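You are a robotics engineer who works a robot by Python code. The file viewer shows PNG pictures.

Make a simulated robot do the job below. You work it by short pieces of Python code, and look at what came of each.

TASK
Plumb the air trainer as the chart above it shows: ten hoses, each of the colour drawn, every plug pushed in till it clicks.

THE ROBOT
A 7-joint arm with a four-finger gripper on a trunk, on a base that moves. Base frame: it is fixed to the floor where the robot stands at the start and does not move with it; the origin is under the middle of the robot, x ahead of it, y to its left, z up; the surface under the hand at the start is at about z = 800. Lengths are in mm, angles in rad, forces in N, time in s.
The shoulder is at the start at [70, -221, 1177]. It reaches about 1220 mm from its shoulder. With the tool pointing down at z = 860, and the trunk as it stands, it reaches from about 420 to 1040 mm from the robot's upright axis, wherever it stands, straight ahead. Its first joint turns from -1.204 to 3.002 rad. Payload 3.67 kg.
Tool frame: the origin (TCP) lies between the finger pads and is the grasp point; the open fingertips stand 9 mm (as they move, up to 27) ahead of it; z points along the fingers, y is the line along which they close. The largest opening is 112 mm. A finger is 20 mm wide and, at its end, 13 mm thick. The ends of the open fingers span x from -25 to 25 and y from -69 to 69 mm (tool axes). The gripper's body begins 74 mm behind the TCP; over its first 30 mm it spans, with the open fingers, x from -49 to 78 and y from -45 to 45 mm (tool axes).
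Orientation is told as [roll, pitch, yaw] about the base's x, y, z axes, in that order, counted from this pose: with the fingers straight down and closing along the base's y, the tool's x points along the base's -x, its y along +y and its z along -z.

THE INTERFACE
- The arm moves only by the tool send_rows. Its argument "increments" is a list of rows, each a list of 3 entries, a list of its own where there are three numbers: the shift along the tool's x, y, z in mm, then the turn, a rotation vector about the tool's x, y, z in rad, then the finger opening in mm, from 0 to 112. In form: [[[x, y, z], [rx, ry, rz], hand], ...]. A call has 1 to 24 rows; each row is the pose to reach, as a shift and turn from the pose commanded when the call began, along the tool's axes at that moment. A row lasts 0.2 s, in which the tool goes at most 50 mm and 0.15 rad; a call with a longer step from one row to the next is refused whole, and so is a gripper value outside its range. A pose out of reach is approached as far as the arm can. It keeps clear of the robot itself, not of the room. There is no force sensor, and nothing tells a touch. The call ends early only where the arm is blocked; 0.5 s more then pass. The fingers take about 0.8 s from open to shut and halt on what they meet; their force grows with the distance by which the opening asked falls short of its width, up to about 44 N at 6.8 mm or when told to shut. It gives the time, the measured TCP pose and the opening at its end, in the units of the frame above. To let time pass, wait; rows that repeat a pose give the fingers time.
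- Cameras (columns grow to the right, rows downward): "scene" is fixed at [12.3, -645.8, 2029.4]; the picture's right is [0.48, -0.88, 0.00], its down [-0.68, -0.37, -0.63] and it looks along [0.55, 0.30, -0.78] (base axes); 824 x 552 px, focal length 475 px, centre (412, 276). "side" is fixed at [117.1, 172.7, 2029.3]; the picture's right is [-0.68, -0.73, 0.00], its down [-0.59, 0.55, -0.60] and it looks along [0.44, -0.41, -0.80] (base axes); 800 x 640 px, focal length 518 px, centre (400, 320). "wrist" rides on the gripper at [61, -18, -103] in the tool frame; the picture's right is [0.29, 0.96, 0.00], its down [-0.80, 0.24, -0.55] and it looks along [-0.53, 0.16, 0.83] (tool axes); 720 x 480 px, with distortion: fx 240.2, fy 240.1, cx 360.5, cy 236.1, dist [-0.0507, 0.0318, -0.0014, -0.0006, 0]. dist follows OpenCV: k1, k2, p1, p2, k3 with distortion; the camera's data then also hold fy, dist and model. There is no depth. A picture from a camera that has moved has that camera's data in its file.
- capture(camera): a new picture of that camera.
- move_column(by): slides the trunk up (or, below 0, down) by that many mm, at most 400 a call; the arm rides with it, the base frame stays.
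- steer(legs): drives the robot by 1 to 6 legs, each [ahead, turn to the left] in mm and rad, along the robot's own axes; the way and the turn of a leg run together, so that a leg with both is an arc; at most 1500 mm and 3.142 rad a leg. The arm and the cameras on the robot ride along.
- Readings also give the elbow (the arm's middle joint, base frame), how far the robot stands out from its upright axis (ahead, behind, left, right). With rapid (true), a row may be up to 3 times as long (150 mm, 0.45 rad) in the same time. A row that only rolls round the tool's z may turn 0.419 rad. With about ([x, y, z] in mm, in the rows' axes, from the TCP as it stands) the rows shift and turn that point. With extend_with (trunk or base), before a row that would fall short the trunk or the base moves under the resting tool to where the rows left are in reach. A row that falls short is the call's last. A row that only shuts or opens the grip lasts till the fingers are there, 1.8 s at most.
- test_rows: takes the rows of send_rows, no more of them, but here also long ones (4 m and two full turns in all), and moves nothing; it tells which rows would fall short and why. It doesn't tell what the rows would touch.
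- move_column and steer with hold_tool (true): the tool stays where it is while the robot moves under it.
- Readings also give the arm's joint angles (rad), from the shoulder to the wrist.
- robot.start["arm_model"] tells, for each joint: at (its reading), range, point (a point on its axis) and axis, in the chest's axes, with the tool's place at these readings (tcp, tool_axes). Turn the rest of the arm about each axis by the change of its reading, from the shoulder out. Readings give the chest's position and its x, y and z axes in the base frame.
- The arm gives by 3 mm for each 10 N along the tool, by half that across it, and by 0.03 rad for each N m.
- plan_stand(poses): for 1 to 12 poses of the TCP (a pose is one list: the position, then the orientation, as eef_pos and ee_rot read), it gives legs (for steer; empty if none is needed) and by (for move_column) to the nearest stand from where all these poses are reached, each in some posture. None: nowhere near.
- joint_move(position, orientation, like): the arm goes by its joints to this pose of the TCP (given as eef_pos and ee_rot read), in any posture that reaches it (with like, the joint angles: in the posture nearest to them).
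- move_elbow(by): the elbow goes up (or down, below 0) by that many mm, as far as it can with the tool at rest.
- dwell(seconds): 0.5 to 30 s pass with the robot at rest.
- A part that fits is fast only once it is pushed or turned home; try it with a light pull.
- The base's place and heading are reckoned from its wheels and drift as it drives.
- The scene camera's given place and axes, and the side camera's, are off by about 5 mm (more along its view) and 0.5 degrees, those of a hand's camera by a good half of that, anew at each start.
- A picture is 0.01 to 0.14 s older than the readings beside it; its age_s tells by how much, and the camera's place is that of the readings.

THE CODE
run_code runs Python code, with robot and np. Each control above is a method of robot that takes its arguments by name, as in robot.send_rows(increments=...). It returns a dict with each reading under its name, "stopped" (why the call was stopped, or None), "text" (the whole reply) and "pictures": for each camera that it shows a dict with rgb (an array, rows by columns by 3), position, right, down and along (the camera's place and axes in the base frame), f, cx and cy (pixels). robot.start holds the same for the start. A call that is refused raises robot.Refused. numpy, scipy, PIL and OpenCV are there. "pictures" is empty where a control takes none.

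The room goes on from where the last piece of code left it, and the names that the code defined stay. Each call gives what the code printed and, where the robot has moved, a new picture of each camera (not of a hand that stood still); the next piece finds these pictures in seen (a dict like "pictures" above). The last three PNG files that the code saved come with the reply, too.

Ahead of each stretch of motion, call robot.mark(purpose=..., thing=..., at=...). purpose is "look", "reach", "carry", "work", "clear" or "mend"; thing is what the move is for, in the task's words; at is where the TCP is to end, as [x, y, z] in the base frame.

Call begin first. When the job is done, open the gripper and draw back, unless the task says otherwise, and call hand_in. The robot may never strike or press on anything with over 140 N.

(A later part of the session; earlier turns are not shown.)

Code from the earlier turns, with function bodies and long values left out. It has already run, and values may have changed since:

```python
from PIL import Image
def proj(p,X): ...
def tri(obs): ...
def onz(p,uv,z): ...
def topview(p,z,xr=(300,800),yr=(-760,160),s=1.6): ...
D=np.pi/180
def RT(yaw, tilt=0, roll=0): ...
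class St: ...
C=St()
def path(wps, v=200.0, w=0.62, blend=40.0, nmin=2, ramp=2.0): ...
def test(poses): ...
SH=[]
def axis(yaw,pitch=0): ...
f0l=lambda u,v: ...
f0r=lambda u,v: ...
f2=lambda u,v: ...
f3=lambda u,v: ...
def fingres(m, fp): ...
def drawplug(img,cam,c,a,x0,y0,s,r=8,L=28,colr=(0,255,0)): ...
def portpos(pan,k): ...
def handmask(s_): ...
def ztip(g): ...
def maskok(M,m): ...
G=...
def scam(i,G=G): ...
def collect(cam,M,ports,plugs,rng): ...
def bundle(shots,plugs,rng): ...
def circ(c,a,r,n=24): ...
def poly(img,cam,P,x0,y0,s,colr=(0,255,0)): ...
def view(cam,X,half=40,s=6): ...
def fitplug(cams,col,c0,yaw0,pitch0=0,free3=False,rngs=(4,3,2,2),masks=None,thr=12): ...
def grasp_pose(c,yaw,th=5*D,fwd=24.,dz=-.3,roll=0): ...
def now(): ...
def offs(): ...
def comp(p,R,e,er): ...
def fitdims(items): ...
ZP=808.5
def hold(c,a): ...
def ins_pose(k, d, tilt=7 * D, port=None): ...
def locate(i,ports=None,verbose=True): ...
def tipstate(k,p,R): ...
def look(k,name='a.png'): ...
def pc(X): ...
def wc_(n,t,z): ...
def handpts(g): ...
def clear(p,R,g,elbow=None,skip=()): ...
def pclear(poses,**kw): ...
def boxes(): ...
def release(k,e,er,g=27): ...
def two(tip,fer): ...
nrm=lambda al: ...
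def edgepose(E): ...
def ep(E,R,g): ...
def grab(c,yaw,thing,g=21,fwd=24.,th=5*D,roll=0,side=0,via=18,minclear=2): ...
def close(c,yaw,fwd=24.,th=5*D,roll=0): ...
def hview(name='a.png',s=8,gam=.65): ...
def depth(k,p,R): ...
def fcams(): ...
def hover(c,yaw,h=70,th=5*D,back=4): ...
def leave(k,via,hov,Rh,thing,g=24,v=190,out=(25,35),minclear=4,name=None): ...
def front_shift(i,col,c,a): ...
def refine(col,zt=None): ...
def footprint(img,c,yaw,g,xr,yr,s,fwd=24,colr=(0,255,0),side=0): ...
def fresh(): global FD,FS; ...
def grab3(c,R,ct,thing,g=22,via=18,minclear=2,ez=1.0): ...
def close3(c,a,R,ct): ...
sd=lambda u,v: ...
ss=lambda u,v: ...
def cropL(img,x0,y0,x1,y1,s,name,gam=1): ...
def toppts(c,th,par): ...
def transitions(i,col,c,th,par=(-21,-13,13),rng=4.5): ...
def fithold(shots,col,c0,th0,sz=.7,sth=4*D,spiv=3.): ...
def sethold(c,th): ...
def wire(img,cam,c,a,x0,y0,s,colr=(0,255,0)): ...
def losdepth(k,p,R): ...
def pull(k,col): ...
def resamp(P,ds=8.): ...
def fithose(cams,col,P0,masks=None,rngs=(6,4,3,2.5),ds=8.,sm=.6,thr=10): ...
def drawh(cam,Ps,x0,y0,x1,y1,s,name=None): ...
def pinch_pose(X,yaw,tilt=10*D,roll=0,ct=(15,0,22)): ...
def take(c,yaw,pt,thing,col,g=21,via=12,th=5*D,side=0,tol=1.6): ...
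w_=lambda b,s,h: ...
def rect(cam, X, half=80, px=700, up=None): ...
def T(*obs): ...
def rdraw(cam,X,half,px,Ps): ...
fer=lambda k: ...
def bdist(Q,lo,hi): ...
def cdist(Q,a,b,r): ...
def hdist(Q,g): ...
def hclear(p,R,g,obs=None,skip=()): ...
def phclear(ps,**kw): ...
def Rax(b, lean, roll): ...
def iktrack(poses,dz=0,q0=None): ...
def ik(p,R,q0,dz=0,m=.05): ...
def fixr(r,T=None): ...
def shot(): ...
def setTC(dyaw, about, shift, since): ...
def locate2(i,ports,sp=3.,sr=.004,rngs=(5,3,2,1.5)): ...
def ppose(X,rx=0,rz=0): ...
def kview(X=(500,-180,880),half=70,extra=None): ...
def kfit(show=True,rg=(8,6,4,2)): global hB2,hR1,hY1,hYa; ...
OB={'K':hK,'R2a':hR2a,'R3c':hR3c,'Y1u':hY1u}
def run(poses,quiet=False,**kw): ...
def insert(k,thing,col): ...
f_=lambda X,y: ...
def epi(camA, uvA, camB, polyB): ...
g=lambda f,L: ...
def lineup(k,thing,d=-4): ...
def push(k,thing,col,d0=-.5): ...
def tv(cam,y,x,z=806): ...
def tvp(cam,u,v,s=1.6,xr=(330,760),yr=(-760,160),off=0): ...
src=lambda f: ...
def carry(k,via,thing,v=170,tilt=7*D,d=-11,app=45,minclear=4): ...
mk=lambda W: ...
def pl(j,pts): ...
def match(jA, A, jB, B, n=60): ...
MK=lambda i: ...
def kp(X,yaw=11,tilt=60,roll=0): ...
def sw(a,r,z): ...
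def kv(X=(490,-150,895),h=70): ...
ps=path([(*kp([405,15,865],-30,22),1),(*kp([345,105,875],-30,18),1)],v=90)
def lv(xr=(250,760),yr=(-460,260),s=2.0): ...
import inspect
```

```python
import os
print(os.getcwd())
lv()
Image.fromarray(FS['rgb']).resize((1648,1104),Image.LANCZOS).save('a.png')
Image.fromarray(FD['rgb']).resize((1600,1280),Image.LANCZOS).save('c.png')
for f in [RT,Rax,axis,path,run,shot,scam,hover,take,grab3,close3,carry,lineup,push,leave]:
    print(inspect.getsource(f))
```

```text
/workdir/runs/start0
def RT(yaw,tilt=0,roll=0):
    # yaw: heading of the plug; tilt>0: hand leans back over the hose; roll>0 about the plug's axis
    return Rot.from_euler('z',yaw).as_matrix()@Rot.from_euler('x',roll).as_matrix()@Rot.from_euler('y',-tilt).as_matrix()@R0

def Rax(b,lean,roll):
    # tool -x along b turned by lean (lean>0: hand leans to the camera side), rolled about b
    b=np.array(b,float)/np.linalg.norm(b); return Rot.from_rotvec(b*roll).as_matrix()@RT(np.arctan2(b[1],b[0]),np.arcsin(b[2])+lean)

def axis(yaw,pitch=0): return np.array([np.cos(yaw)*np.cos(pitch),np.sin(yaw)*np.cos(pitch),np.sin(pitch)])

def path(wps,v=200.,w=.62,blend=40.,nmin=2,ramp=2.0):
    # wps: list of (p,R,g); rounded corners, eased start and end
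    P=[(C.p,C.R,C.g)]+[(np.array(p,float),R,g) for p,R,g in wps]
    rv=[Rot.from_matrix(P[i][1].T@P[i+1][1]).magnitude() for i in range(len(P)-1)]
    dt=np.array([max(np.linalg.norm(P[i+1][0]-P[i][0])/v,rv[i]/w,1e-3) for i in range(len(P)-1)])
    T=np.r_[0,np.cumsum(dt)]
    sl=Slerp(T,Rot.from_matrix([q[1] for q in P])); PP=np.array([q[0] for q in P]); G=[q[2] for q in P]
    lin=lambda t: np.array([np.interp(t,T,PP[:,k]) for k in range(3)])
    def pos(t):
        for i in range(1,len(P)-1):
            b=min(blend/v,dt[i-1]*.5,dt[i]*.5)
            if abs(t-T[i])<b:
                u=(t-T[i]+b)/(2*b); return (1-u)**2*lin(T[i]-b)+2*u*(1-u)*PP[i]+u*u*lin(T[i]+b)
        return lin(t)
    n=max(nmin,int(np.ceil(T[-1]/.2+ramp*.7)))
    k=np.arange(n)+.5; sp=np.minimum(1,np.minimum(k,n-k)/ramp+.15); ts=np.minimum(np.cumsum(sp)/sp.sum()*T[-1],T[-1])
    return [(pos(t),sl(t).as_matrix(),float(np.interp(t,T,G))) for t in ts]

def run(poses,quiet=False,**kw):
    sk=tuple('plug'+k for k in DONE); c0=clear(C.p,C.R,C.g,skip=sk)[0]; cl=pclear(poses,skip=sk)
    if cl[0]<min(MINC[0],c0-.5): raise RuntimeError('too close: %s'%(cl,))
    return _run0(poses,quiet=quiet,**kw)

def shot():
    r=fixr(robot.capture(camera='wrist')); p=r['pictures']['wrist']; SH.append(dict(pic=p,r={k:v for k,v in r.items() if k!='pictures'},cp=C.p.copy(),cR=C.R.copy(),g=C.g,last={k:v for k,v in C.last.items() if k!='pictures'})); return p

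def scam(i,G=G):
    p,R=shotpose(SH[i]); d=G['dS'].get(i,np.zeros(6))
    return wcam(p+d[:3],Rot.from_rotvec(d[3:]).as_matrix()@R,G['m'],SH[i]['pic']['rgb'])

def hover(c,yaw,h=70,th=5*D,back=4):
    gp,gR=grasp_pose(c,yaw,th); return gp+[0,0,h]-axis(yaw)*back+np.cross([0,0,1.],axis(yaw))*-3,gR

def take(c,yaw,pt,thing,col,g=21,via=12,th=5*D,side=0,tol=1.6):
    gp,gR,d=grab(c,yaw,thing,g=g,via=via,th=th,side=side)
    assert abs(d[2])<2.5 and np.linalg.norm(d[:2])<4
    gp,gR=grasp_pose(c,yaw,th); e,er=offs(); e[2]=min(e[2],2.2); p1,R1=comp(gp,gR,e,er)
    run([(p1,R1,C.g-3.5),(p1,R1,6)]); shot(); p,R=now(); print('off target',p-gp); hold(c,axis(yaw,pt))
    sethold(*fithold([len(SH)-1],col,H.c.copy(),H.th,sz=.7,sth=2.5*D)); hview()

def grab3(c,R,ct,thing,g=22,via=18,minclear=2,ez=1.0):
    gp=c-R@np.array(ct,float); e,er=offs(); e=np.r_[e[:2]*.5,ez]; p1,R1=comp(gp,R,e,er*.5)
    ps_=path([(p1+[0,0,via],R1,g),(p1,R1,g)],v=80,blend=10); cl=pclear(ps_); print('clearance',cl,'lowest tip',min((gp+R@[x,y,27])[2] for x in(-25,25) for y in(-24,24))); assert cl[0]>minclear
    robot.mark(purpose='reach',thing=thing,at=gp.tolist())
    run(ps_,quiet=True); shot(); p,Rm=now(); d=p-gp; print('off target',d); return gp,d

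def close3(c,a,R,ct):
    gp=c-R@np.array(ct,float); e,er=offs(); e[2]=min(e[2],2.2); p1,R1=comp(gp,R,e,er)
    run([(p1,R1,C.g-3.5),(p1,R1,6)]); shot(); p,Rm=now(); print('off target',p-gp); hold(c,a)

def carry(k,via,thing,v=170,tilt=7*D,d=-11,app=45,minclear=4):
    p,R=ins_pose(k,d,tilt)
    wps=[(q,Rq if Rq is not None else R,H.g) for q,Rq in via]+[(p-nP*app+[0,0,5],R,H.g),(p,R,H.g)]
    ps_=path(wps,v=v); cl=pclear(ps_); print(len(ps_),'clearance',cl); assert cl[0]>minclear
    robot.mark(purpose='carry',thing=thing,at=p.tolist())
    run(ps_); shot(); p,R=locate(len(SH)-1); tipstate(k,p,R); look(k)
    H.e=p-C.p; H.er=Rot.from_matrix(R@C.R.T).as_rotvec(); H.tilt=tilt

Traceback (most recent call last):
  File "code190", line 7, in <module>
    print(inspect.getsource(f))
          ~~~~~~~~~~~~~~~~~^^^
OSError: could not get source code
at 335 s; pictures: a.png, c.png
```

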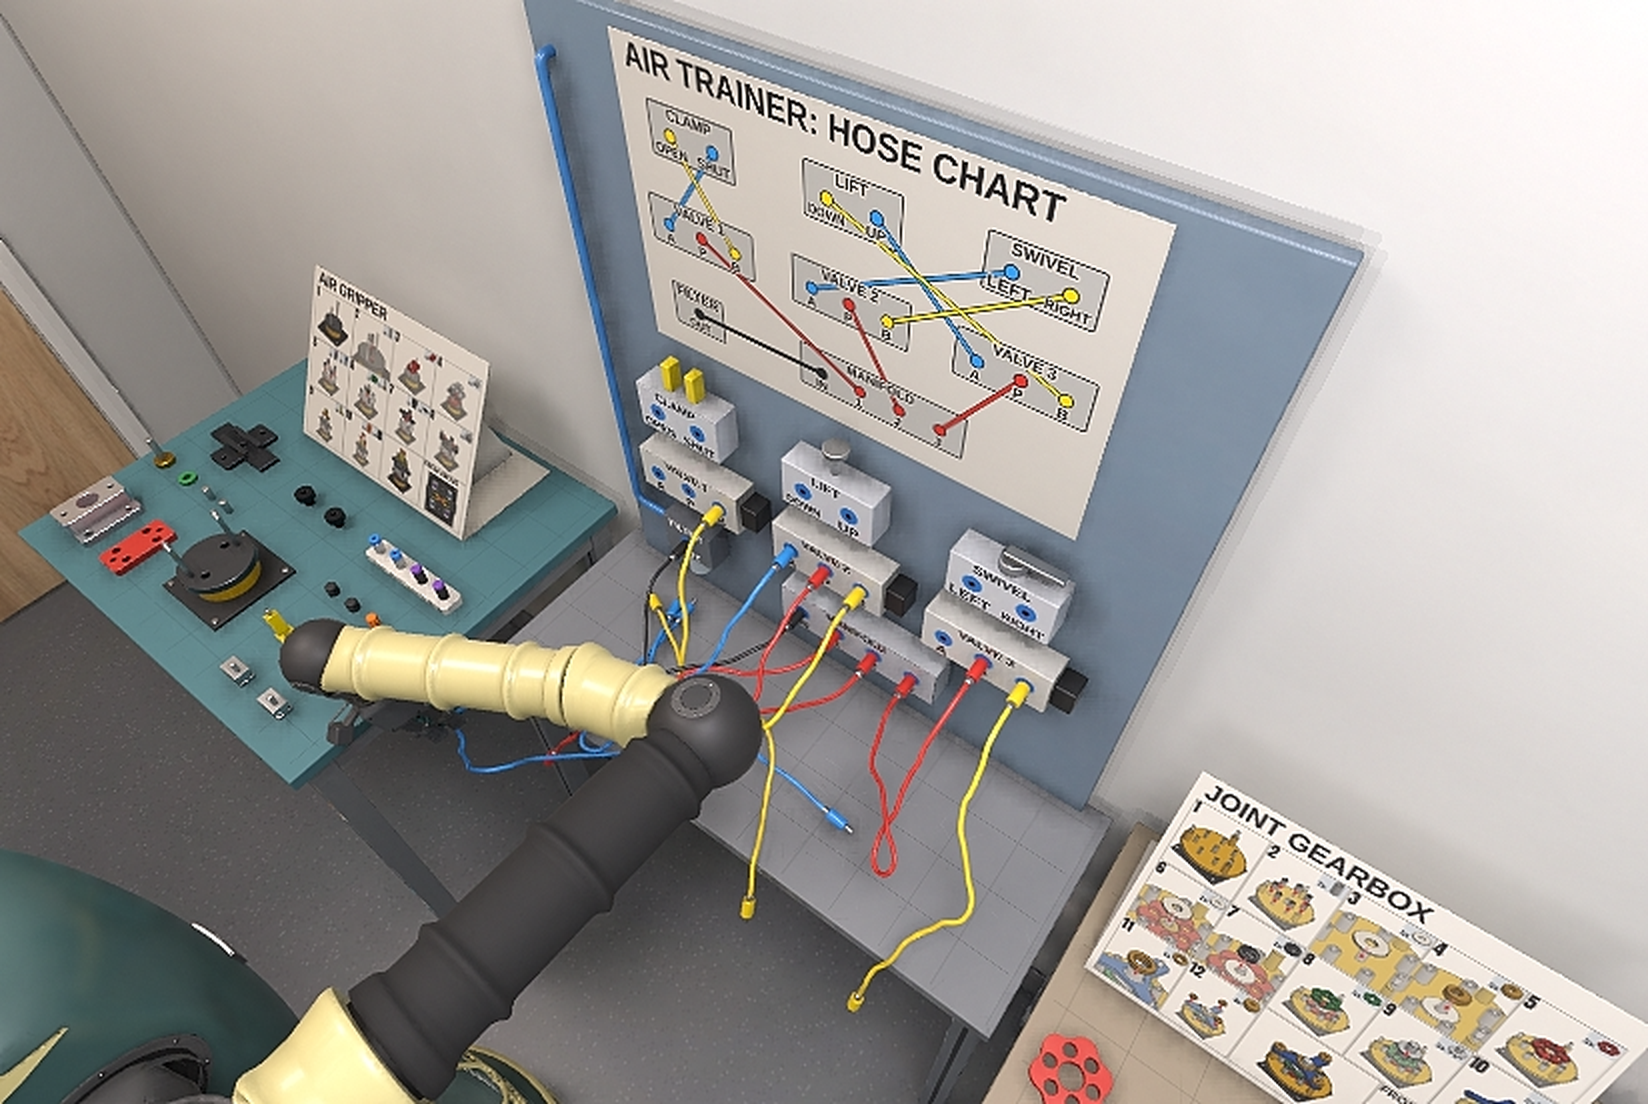

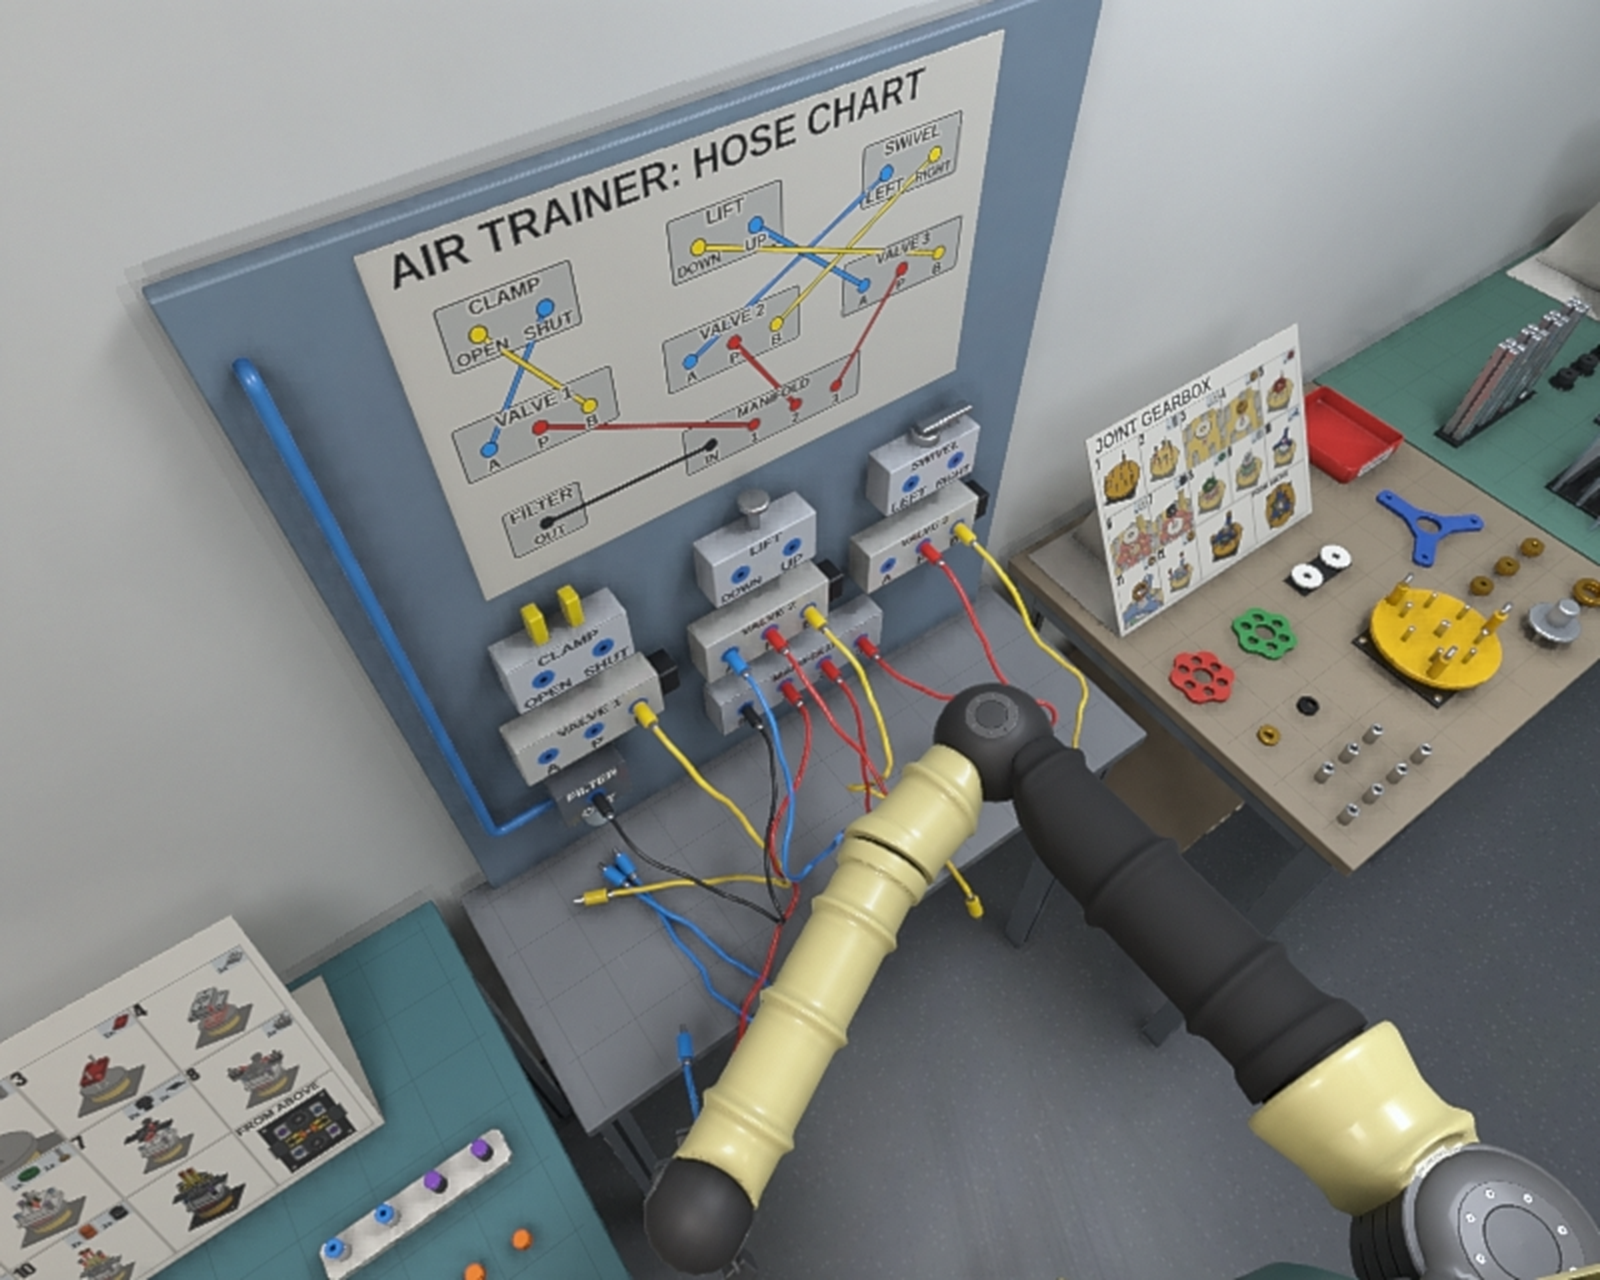

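View /workdir/runs/start0/b.png

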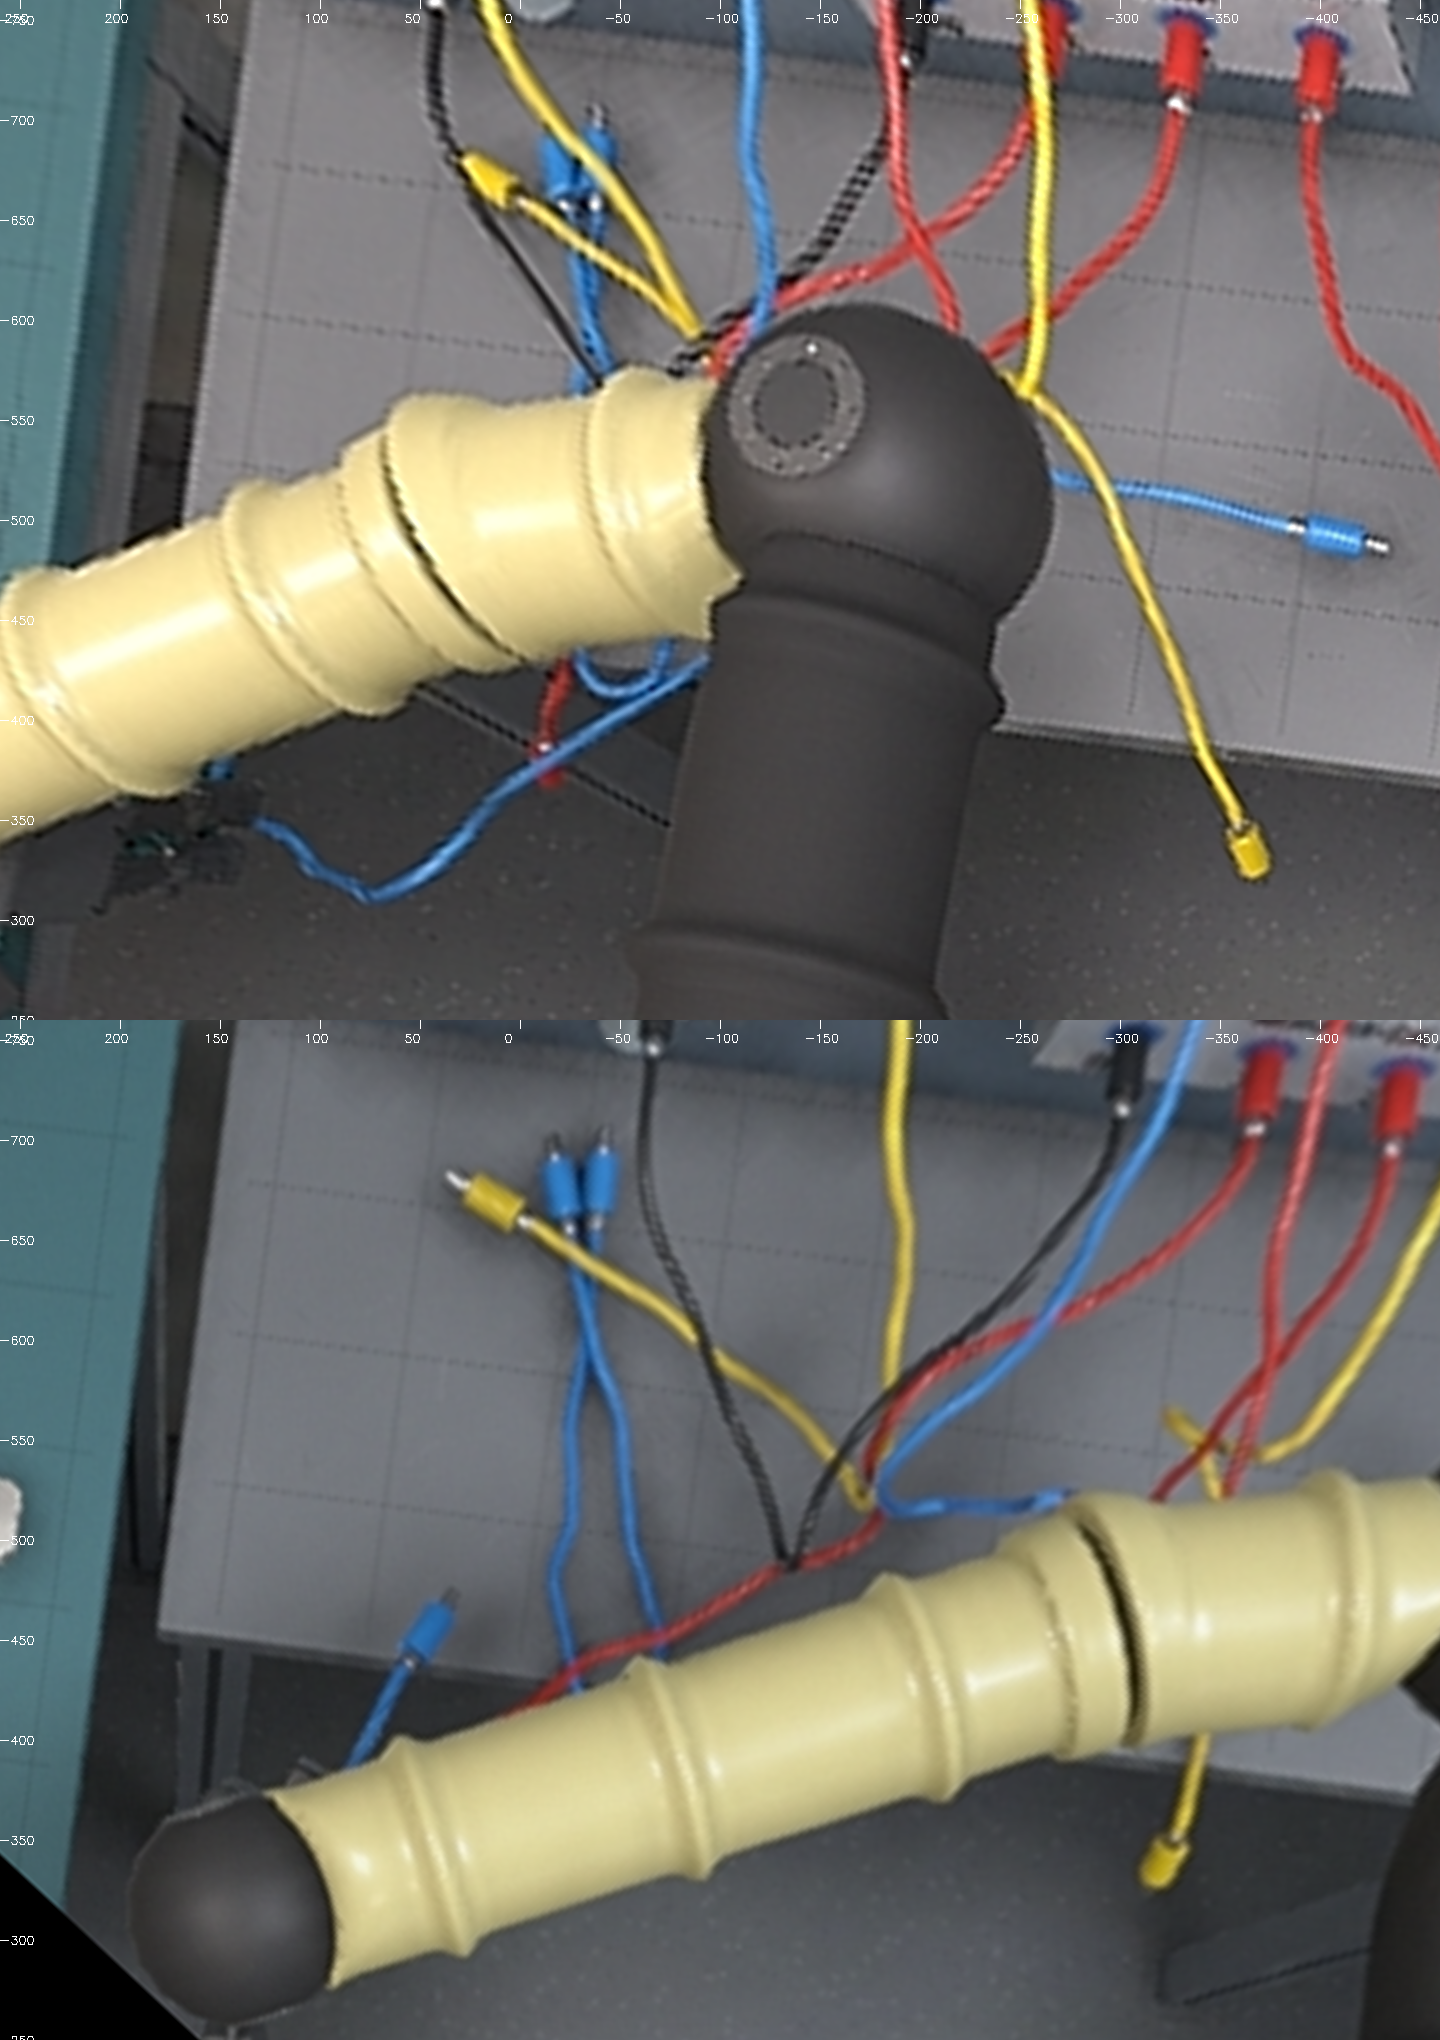

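```python
p=shot()
Image.fromarray(p['rgb']).resize((1440,960),Image.LANCZOS).save('a.png')
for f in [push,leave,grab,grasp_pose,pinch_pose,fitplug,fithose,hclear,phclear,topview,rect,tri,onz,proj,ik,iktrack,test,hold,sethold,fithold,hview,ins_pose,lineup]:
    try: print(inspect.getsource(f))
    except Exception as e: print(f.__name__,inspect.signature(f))
```

```text
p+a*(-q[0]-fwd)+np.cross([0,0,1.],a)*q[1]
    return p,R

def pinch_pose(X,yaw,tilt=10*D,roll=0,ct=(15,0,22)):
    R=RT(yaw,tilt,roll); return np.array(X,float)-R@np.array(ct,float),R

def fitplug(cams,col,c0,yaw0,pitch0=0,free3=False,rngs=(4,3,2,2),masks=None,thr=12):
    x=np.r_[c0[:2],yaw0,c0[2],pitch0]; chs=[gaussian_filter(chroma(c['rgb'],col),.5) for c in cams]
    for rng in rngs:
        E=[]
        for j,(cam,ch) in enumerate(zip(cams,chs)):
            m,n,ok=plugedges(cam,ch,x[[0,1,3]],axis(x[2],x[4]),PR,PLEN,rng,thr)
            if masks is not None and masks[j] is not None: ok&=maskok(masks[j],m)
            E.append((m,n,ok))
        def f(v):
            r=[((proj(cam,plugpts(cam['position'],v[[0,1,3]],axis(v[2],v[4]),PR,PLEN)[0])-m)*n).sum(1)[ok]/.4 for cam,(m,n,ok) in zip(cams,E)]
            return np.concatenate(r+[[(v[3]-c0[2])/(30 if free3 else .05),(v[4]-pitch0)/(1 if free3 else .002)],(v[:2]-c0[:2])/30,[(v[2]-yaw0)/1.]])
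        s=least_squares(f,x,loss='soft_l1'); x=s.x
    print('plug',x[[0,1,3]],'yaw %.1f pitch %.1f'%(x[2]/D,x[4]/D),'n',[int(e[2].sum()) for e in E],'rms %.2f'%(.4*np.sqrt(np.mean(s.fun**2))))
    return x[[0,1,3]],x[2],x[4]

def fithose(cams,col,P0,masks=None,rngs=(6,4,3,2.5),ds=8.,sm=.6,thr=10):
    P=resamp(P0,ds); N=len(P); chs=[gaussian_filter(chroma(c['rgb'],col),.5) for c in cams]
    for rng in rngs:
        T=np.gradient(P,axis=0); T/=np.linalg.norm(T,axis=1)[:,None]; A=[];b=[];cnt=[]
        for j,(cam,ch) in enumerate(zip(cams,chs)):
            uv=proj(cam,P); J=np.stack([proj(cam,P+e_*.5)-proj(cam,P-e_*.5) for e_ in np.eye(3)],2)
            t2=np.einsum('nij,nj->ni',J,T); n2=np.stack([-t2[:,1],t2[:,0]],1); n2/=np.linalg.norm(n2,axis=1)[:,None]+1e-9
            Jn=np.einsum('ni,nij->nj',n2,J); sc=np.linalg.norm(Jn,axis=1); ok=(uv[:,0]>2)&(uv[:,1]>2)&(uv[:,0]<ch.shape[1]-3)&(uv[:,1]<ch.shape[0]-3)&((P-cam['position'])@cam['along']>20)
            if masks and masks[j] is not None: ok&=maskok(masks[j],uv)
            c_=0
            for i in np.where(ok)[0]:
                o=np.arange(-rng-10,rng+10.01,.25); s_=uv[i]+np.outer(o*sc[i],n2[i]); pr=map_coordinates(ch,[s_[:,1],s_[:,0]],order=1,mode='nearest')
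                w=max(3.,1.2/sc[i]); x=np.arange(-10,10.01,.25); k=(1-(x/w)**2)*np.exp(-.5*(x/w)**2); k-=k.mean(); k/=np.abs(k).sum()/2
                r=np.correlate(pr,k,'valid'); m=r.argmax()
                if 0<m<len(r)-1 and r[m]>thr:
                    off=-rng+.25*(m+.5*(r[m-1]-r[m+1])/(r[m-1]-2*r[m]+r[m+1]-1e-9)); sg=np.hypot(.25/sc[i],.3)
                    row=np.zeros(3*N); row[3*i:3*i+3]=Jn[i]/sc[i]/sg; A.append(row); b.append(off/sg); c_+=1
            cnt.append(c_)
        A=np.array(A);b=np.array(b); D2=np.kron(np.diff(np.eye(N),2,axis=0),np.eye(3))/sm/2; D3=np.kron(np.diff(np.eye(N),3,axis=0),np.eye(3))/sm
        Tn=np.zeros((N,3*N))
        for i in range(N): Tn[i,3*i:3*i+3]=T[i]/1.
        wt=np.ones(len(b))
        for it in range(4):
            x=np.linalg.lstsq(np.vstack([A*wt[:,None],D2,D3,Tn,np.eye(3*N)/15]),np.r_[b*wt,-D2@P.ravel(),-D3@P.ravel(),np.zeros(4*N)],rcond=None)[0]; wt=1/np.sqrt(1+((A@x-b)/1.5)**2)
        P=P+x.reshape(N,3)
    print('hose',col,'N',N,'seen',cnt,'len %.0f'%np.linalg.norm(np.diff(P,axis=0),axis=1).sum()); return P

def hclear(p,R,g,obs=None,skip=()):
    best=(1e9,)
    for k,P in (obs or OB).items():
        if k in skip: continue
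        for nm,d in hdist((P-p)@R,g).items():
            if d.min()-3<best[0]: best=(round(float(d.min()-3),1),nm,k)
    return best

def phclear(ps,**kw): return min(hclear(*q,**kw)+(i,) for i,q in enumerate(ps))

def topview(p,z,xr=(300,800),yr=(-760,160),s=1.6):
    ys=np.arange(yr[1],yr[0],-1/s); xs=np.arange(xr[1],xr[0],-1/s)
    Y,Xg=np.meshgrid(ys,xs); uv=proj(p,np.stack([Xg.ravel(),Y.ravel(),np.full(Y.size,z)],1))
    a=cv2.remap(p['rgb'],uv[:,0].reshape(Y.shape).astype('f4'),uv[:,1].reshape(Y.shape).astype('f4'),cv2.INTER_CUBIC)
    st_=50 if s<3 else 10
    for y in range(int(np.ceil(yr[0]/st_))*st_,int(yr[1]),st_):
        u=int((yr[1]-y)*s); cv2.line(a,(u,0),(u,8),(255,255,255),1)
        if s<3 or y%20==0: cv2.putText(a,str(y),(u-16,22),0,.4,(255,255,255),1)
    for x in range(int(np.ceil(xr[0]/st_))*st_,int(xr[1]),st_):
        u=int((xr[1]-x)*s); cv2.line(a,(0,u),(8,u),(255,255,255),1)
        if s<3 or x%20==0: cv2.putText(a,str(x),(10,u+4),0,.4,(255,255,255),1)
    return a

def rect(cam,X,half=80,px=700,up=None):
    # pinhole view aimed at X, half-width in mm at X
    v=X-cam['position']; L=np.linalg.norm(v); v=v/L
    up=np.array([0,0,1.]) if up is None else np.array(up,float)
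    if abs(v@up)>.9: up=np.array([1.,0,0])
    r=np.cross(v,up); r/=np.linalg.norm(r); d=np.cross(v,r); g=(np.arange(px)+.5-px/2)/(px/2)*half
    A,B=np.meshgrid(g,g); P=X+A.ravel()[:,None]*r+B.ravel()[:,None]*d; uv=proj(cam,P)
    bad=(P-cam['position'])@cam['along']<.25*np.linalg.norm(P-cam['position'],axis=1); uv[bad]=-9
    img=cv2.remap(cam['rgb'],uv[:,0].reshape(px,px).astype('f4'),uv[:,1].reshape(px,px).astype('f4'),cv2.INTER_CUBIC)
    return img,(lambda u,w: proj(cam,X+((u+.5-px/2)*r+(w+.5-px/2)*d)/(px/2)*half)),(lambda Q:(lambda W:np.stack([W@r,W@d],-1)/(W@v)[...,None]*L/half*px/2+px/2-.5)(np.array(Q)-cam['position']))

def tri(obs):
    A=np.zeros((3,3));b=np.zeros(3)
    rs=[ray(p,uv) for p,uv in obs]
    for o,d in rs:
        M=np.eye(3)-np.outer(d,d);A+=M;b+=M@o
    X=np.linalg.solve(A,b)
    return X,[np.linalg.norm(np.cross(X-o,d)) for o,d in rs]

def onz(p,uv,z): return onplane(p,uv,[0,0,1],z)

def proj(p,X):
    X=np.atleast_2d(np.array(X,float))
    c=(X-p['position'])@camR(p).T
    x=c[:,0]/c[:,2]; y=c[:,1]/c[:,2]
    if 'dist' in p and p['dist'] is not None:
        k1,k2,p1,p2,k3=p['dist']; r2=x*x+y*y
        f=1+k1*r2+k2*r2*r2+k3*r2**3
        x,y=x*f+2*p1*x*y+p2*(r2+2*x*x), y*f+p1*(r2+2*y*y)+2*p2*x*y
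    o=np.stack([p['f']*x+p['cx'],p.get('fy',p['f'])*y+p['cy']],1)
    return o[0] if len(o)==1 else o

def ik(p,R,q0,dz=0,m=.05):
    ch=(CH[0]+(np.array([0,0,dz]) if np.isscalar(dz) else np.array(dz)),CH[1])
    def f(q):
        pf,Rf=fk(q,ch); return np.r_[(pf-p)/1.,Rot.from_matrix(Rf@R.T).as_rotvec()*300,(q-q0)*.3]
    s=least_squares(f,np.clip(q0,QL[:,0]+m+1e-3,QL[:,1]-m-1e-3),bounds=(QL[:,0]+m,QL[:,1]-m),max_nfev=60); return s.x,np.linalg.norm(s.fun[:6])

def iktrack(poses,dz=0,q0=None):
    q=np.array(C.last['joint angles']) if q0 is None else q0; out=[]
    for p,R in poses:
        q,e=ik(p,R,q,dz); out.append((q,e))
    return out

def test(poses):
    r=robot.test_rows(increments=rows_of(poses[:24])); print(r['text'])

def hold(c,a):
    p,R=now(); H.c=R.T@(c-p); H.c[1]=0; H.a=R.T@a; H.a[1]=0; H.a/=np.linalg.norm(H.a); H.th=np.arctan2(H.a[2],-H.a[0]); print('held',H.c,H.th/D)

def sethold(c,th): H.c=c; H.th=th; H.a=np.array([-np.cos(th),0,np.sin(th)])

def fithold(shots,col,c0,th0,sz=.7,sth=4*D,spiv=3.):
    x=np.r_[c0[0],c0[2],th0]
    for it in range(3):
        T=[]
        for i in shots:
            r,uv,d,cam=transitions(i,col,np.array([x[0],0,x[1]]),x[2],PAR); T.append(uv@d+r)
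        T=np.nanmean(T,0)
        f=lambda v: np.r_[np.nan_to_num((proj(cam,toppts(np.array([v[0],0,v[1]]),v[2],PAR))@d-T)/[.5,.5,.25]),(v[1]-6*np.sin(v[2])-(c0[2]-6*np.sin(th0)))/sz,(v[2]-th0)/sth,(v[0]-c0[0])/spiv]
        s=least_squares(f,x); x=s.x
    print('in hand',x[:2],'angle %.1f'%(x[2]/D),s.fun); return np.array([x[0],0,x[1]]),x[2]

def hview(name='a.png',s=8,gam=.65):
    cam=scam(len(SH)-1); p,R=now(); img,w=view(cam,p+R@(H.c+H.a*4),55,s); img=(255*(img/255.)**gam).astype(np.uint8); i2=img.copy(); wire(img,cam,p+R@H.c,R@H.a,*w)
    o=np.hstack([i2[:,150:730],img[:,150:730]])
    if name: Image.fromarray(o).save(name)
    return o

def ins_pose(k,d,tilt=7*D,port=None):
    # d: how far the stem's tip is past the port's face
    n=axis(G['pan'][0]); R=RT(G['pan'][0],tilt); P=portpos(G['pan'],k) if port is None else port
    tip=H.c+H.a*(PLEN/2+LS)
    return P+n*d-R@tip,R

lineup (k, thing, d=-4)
at 335 s; pictures: a.png
```

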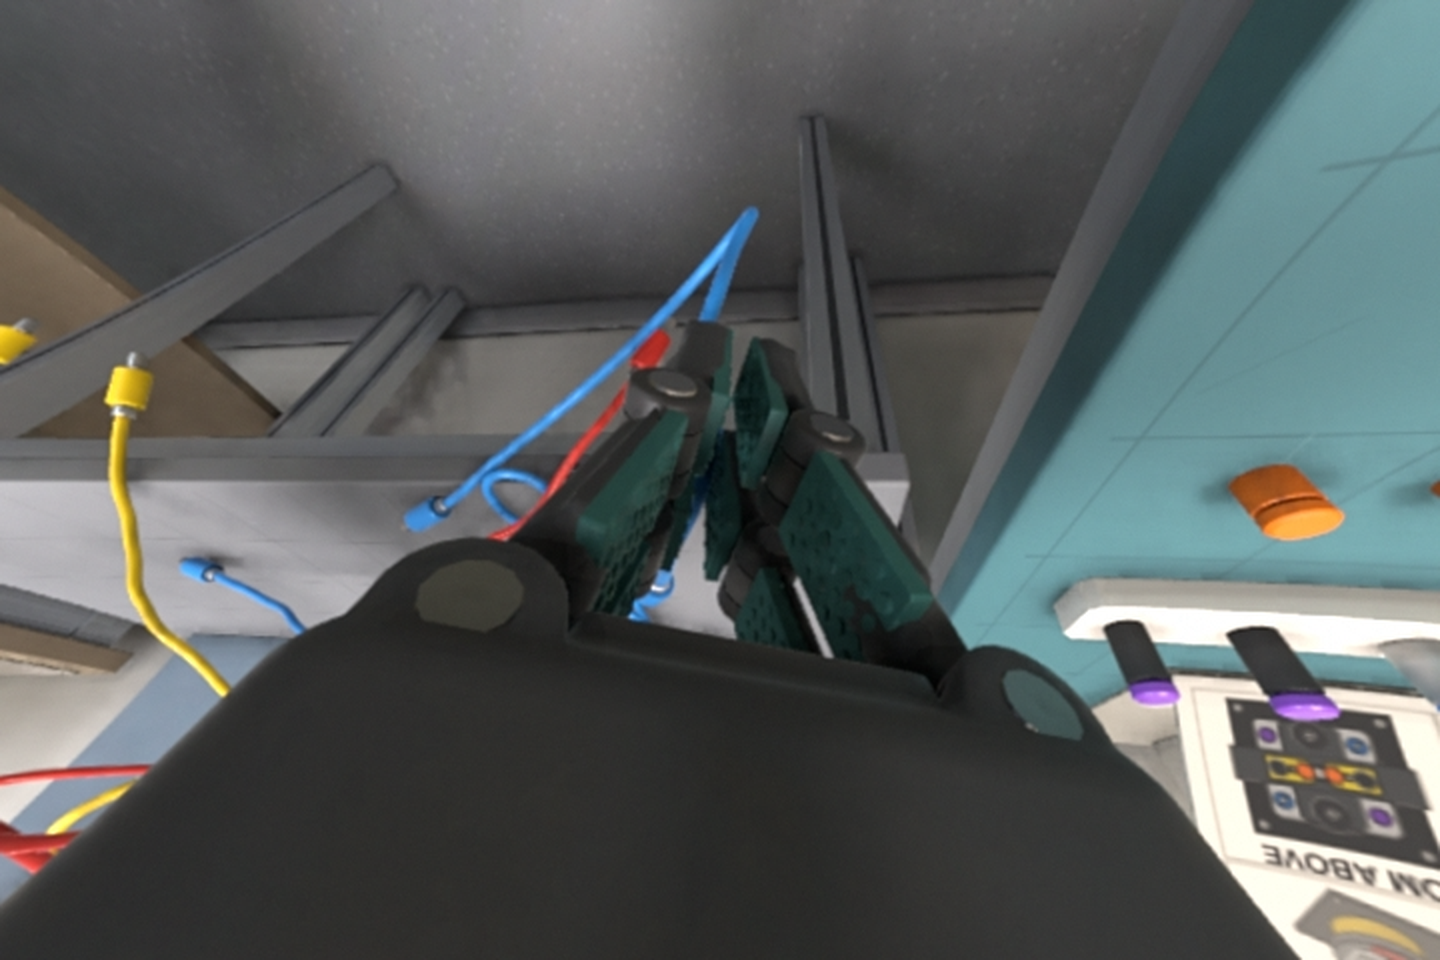

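```python
W=scam(len(SH)-1)
X,e=tri([(W,(376,105)),(FS,(235,384.5))]); print('bend',X,e)
print('ferr b',onz(W,(220,253),808),'tip b',onz(W,(201.5,262.5),808))
print('B1 U',onz(W,(242,243),804),onz(W,(256,236),804))
X2,e=tri([(W,(326,175)),(FS,(275,378))]); print('R1 plug',X2,e)
X3,e=tri([(W,(330,292)),(FD,(342.5,532))]); print('a ferr',X3,e)
print(pc(X),pc(X2),pc(X3))
print({k:np.round(portpos(G['pan'],k),1) for k in ['1A','1P','1B','OUT','IN','M1','3A','OPEN','SHUT']})
print(np.round(C.last['joint angles'],2))
print(OB.keys())
```

```text
bend [328.94 116.35 730.28] [np.float64(0.07361442100924614), np.float64(0.07361442100916797)]
ferr b [ 434.24 -105.02  808.  ] tip b [ 451.77 -151.48  808.  ]
B1 U [423.32 -64.94 804.  ] [413.42 -38.26 804.  ]
R1 plug [406.48  34.22 714.83] [np.float64(0.22338820737389262), np.float64(0.2233882073738403)]
a ferr [419.87  64.57 874.56] [np.float64(0.022712159515396204), np.float64(0.022712159515321167)]
[[-394.9   358.1   730.28]] [[-307.29  286.8   714.83]] [[-297.98  318.63  874.56]]
{'1A': array([ 710.9,   -7.7, 1073.5]), '1P': array([ 703.7,  -62.2, 1073.5]), '1B': array([ 696.6, -116.7, 1073.5]), 'OUT': array([706.3, -42.4, 948.3]), 'IN': array([ 678.9, -250.6,  948.3]), 'M1': array([ 671.1, -310.1,  948.3]), '3A': array([ 650.9, -463.7, 1073.5]), 'OPEN': array([ 708. ,  -29.5, 1198.6]), 'SHUT': array([ 699.4,  -94.9, 1198.6])}
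[ 1.52  0.25  1.41  2.11 -1.92 -1.68  2.4 ]
dict_keys(['K', 'R2', 'R3', 'R1', 'Y1', 'B3', 'Y2'])
at 335 s; pictures: none, as the robot has not moved
```

```python
p1,R1_=kp([440,112,905],-22,14); p2,R2_=kp([530,112,860],-14,9); p3,R3_=kp([565,108,816],-12,5)
ps=path([(p1,R1_,1),(p2,R2_,1),(p3,R3_,1)],v=170)
print(len(ps),pclear(ps),phclear(ps),min((p3+R3_@[x,y,27])[2] for x in(-25,25) for y in(-15,15)))
print([ (np.round(q,2),round(e,1)) for q,e in iktrack([(p,R) for p,R,g in ps[::3]])][-1])
robot.mark(purpose='carry',thing='blue hose',at=p3.tolist())
run(ps); p=shot(); fresh(); lv()
Image.fromarray(p['rgb']).resize((1440,960),Image.LANCZOS).save('a.png')
Image.open('b.png').save('c.png')
```

```text
9 (145.5, 'bulge', 'plugOUT', 8) (111.7, 'body', 'K', 8) 804.5442127053597
(array([ 1.49,  0.29,  1.47,  1.68, -1.81, -1.46,  1.65]), np.float64(0.0))
t 337.1 pos [546.96 111.61 834.4 ] err [-1.8   0.16  0.78] rot err deg [ 0.03  0.42 -0.04] gap 5.4 stopped None q [1.457, 0.278, 1.452, 1.564, -1.761, -1.417, 1.52] elbow [ 369. -329. 1128.]
at 337 s; pictures: scene, wrist, side, a.png
```

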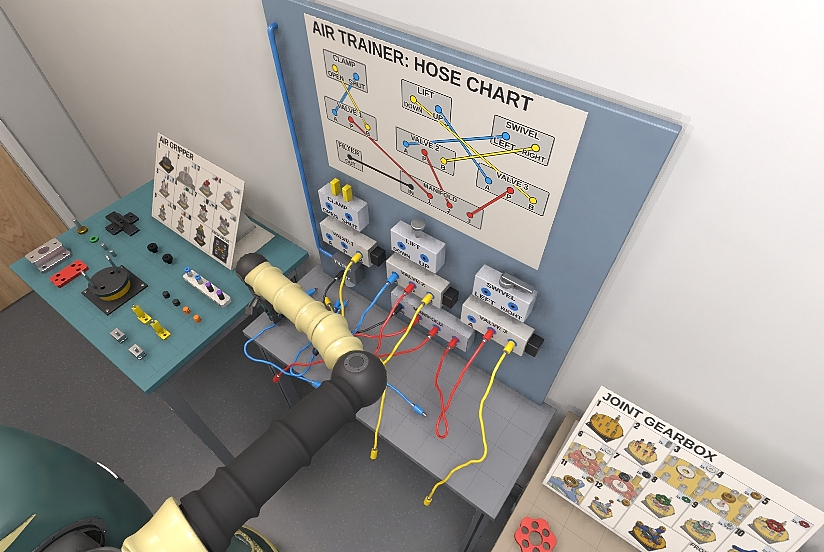

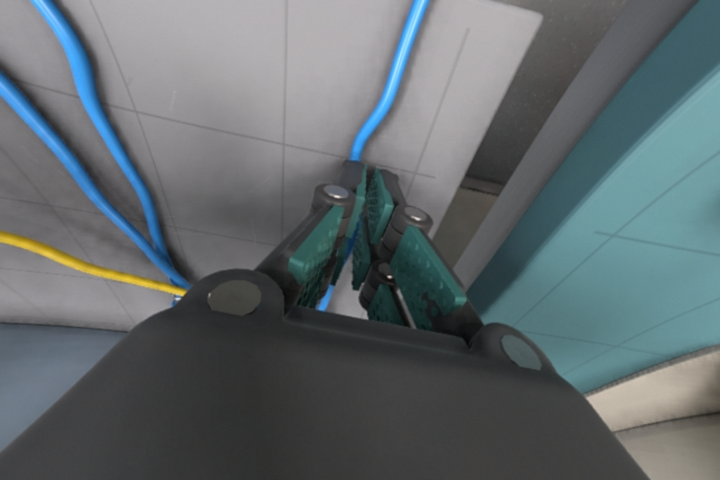

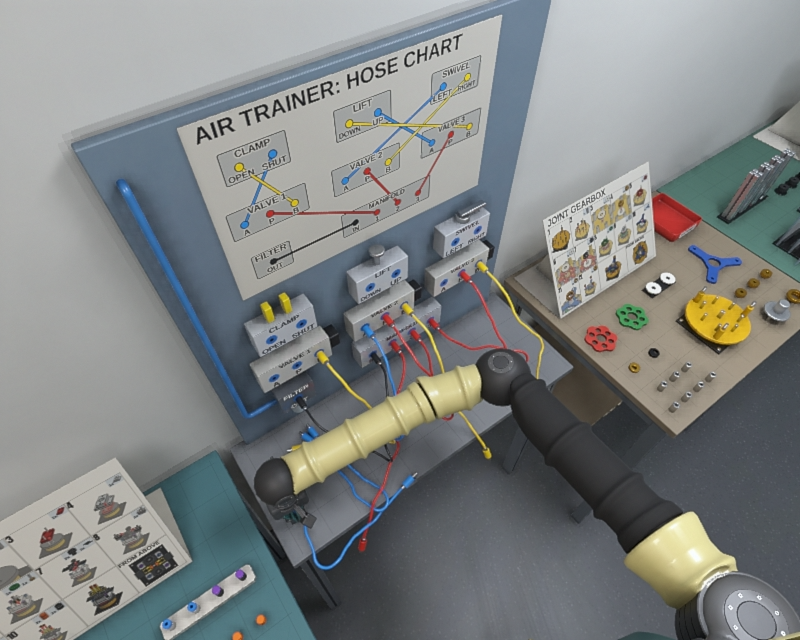

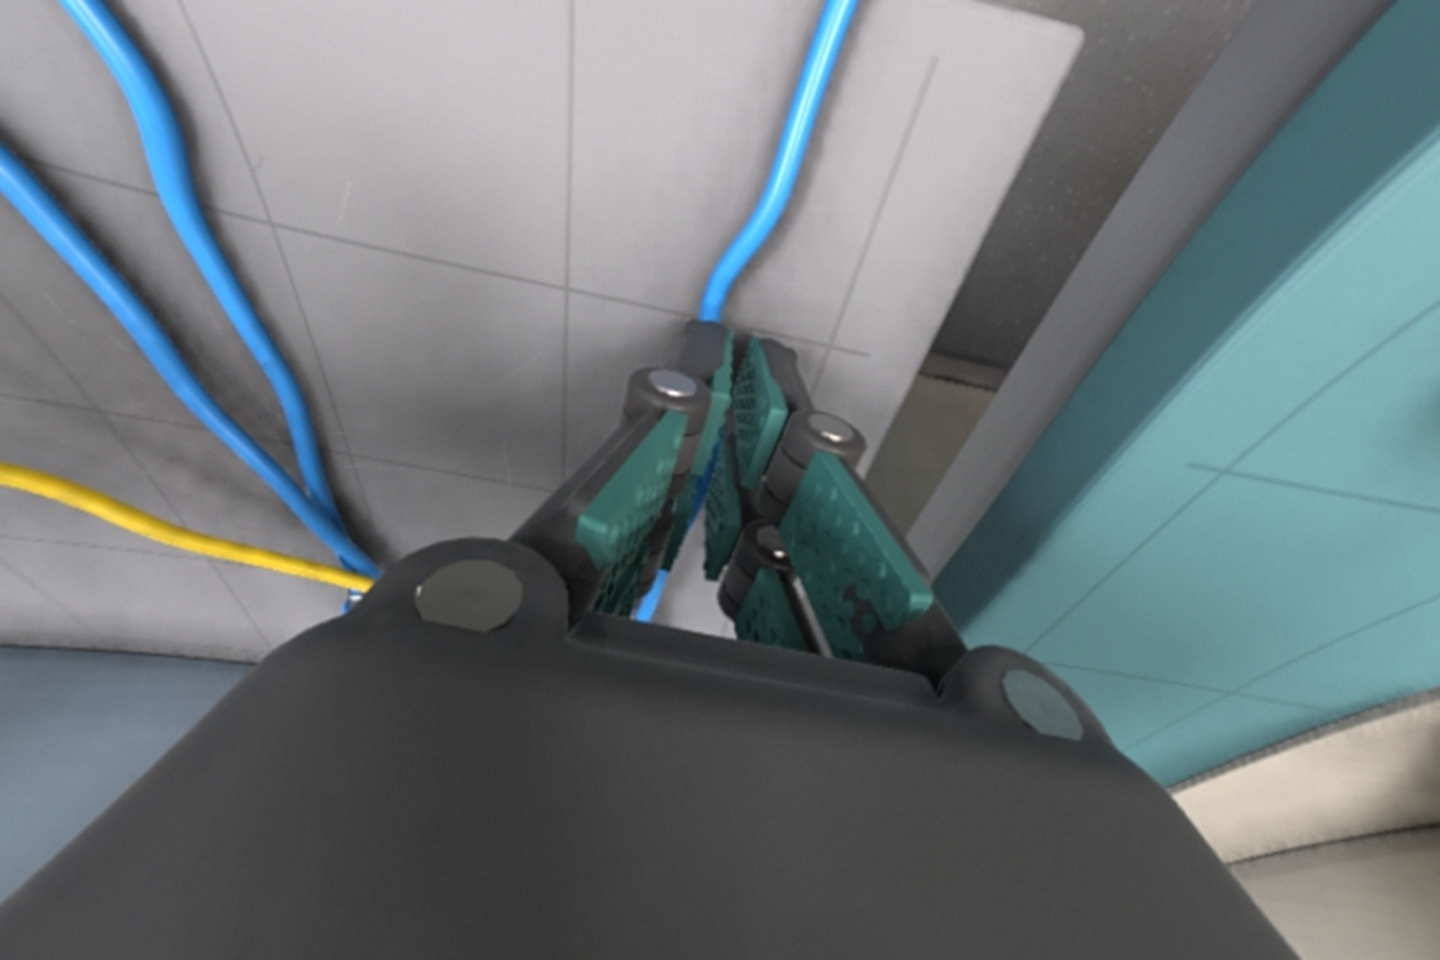

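```python
hp,hR=hover(np.array([655,78,ZP]),-18*D,h=62)
ps=[(C.p,C.R,14)]+path([(C.p+[5,0,25],C.R,24),(hp,hR,30)],v=150,blend=25)
ps=[ps[0]]+[(p,R,max(g,20)) for p,R,g in ps[1:]]
print(len(ps),pclear(ps),phclear(ps))
robot.mark(purpose='reach',thing='blue hose plug',at=hp.tolist())
run(ps); p=shot(); fresh()
Image.fromarray(p['rgb']).resize((1440,960),Image.LANCZOS).save('a.png')
```

```text
7 (68.8, 'bulge', 'valve', 6) (71.5, 'body', 'K', 6)
t 339.4 pos [623.56  85.32 889.9 ] err [-2.05  0.92 -1.64] rot err deg [-0.25  0.16  0.39] gap 30.2 stopped None q [1.504, 0.269, 1.497, 1.401, -1.705, -1.464, 1.452] elbow [ 371. -325. 1160.]
at 339 s; pictures: scene, wrist, side, a.png
```

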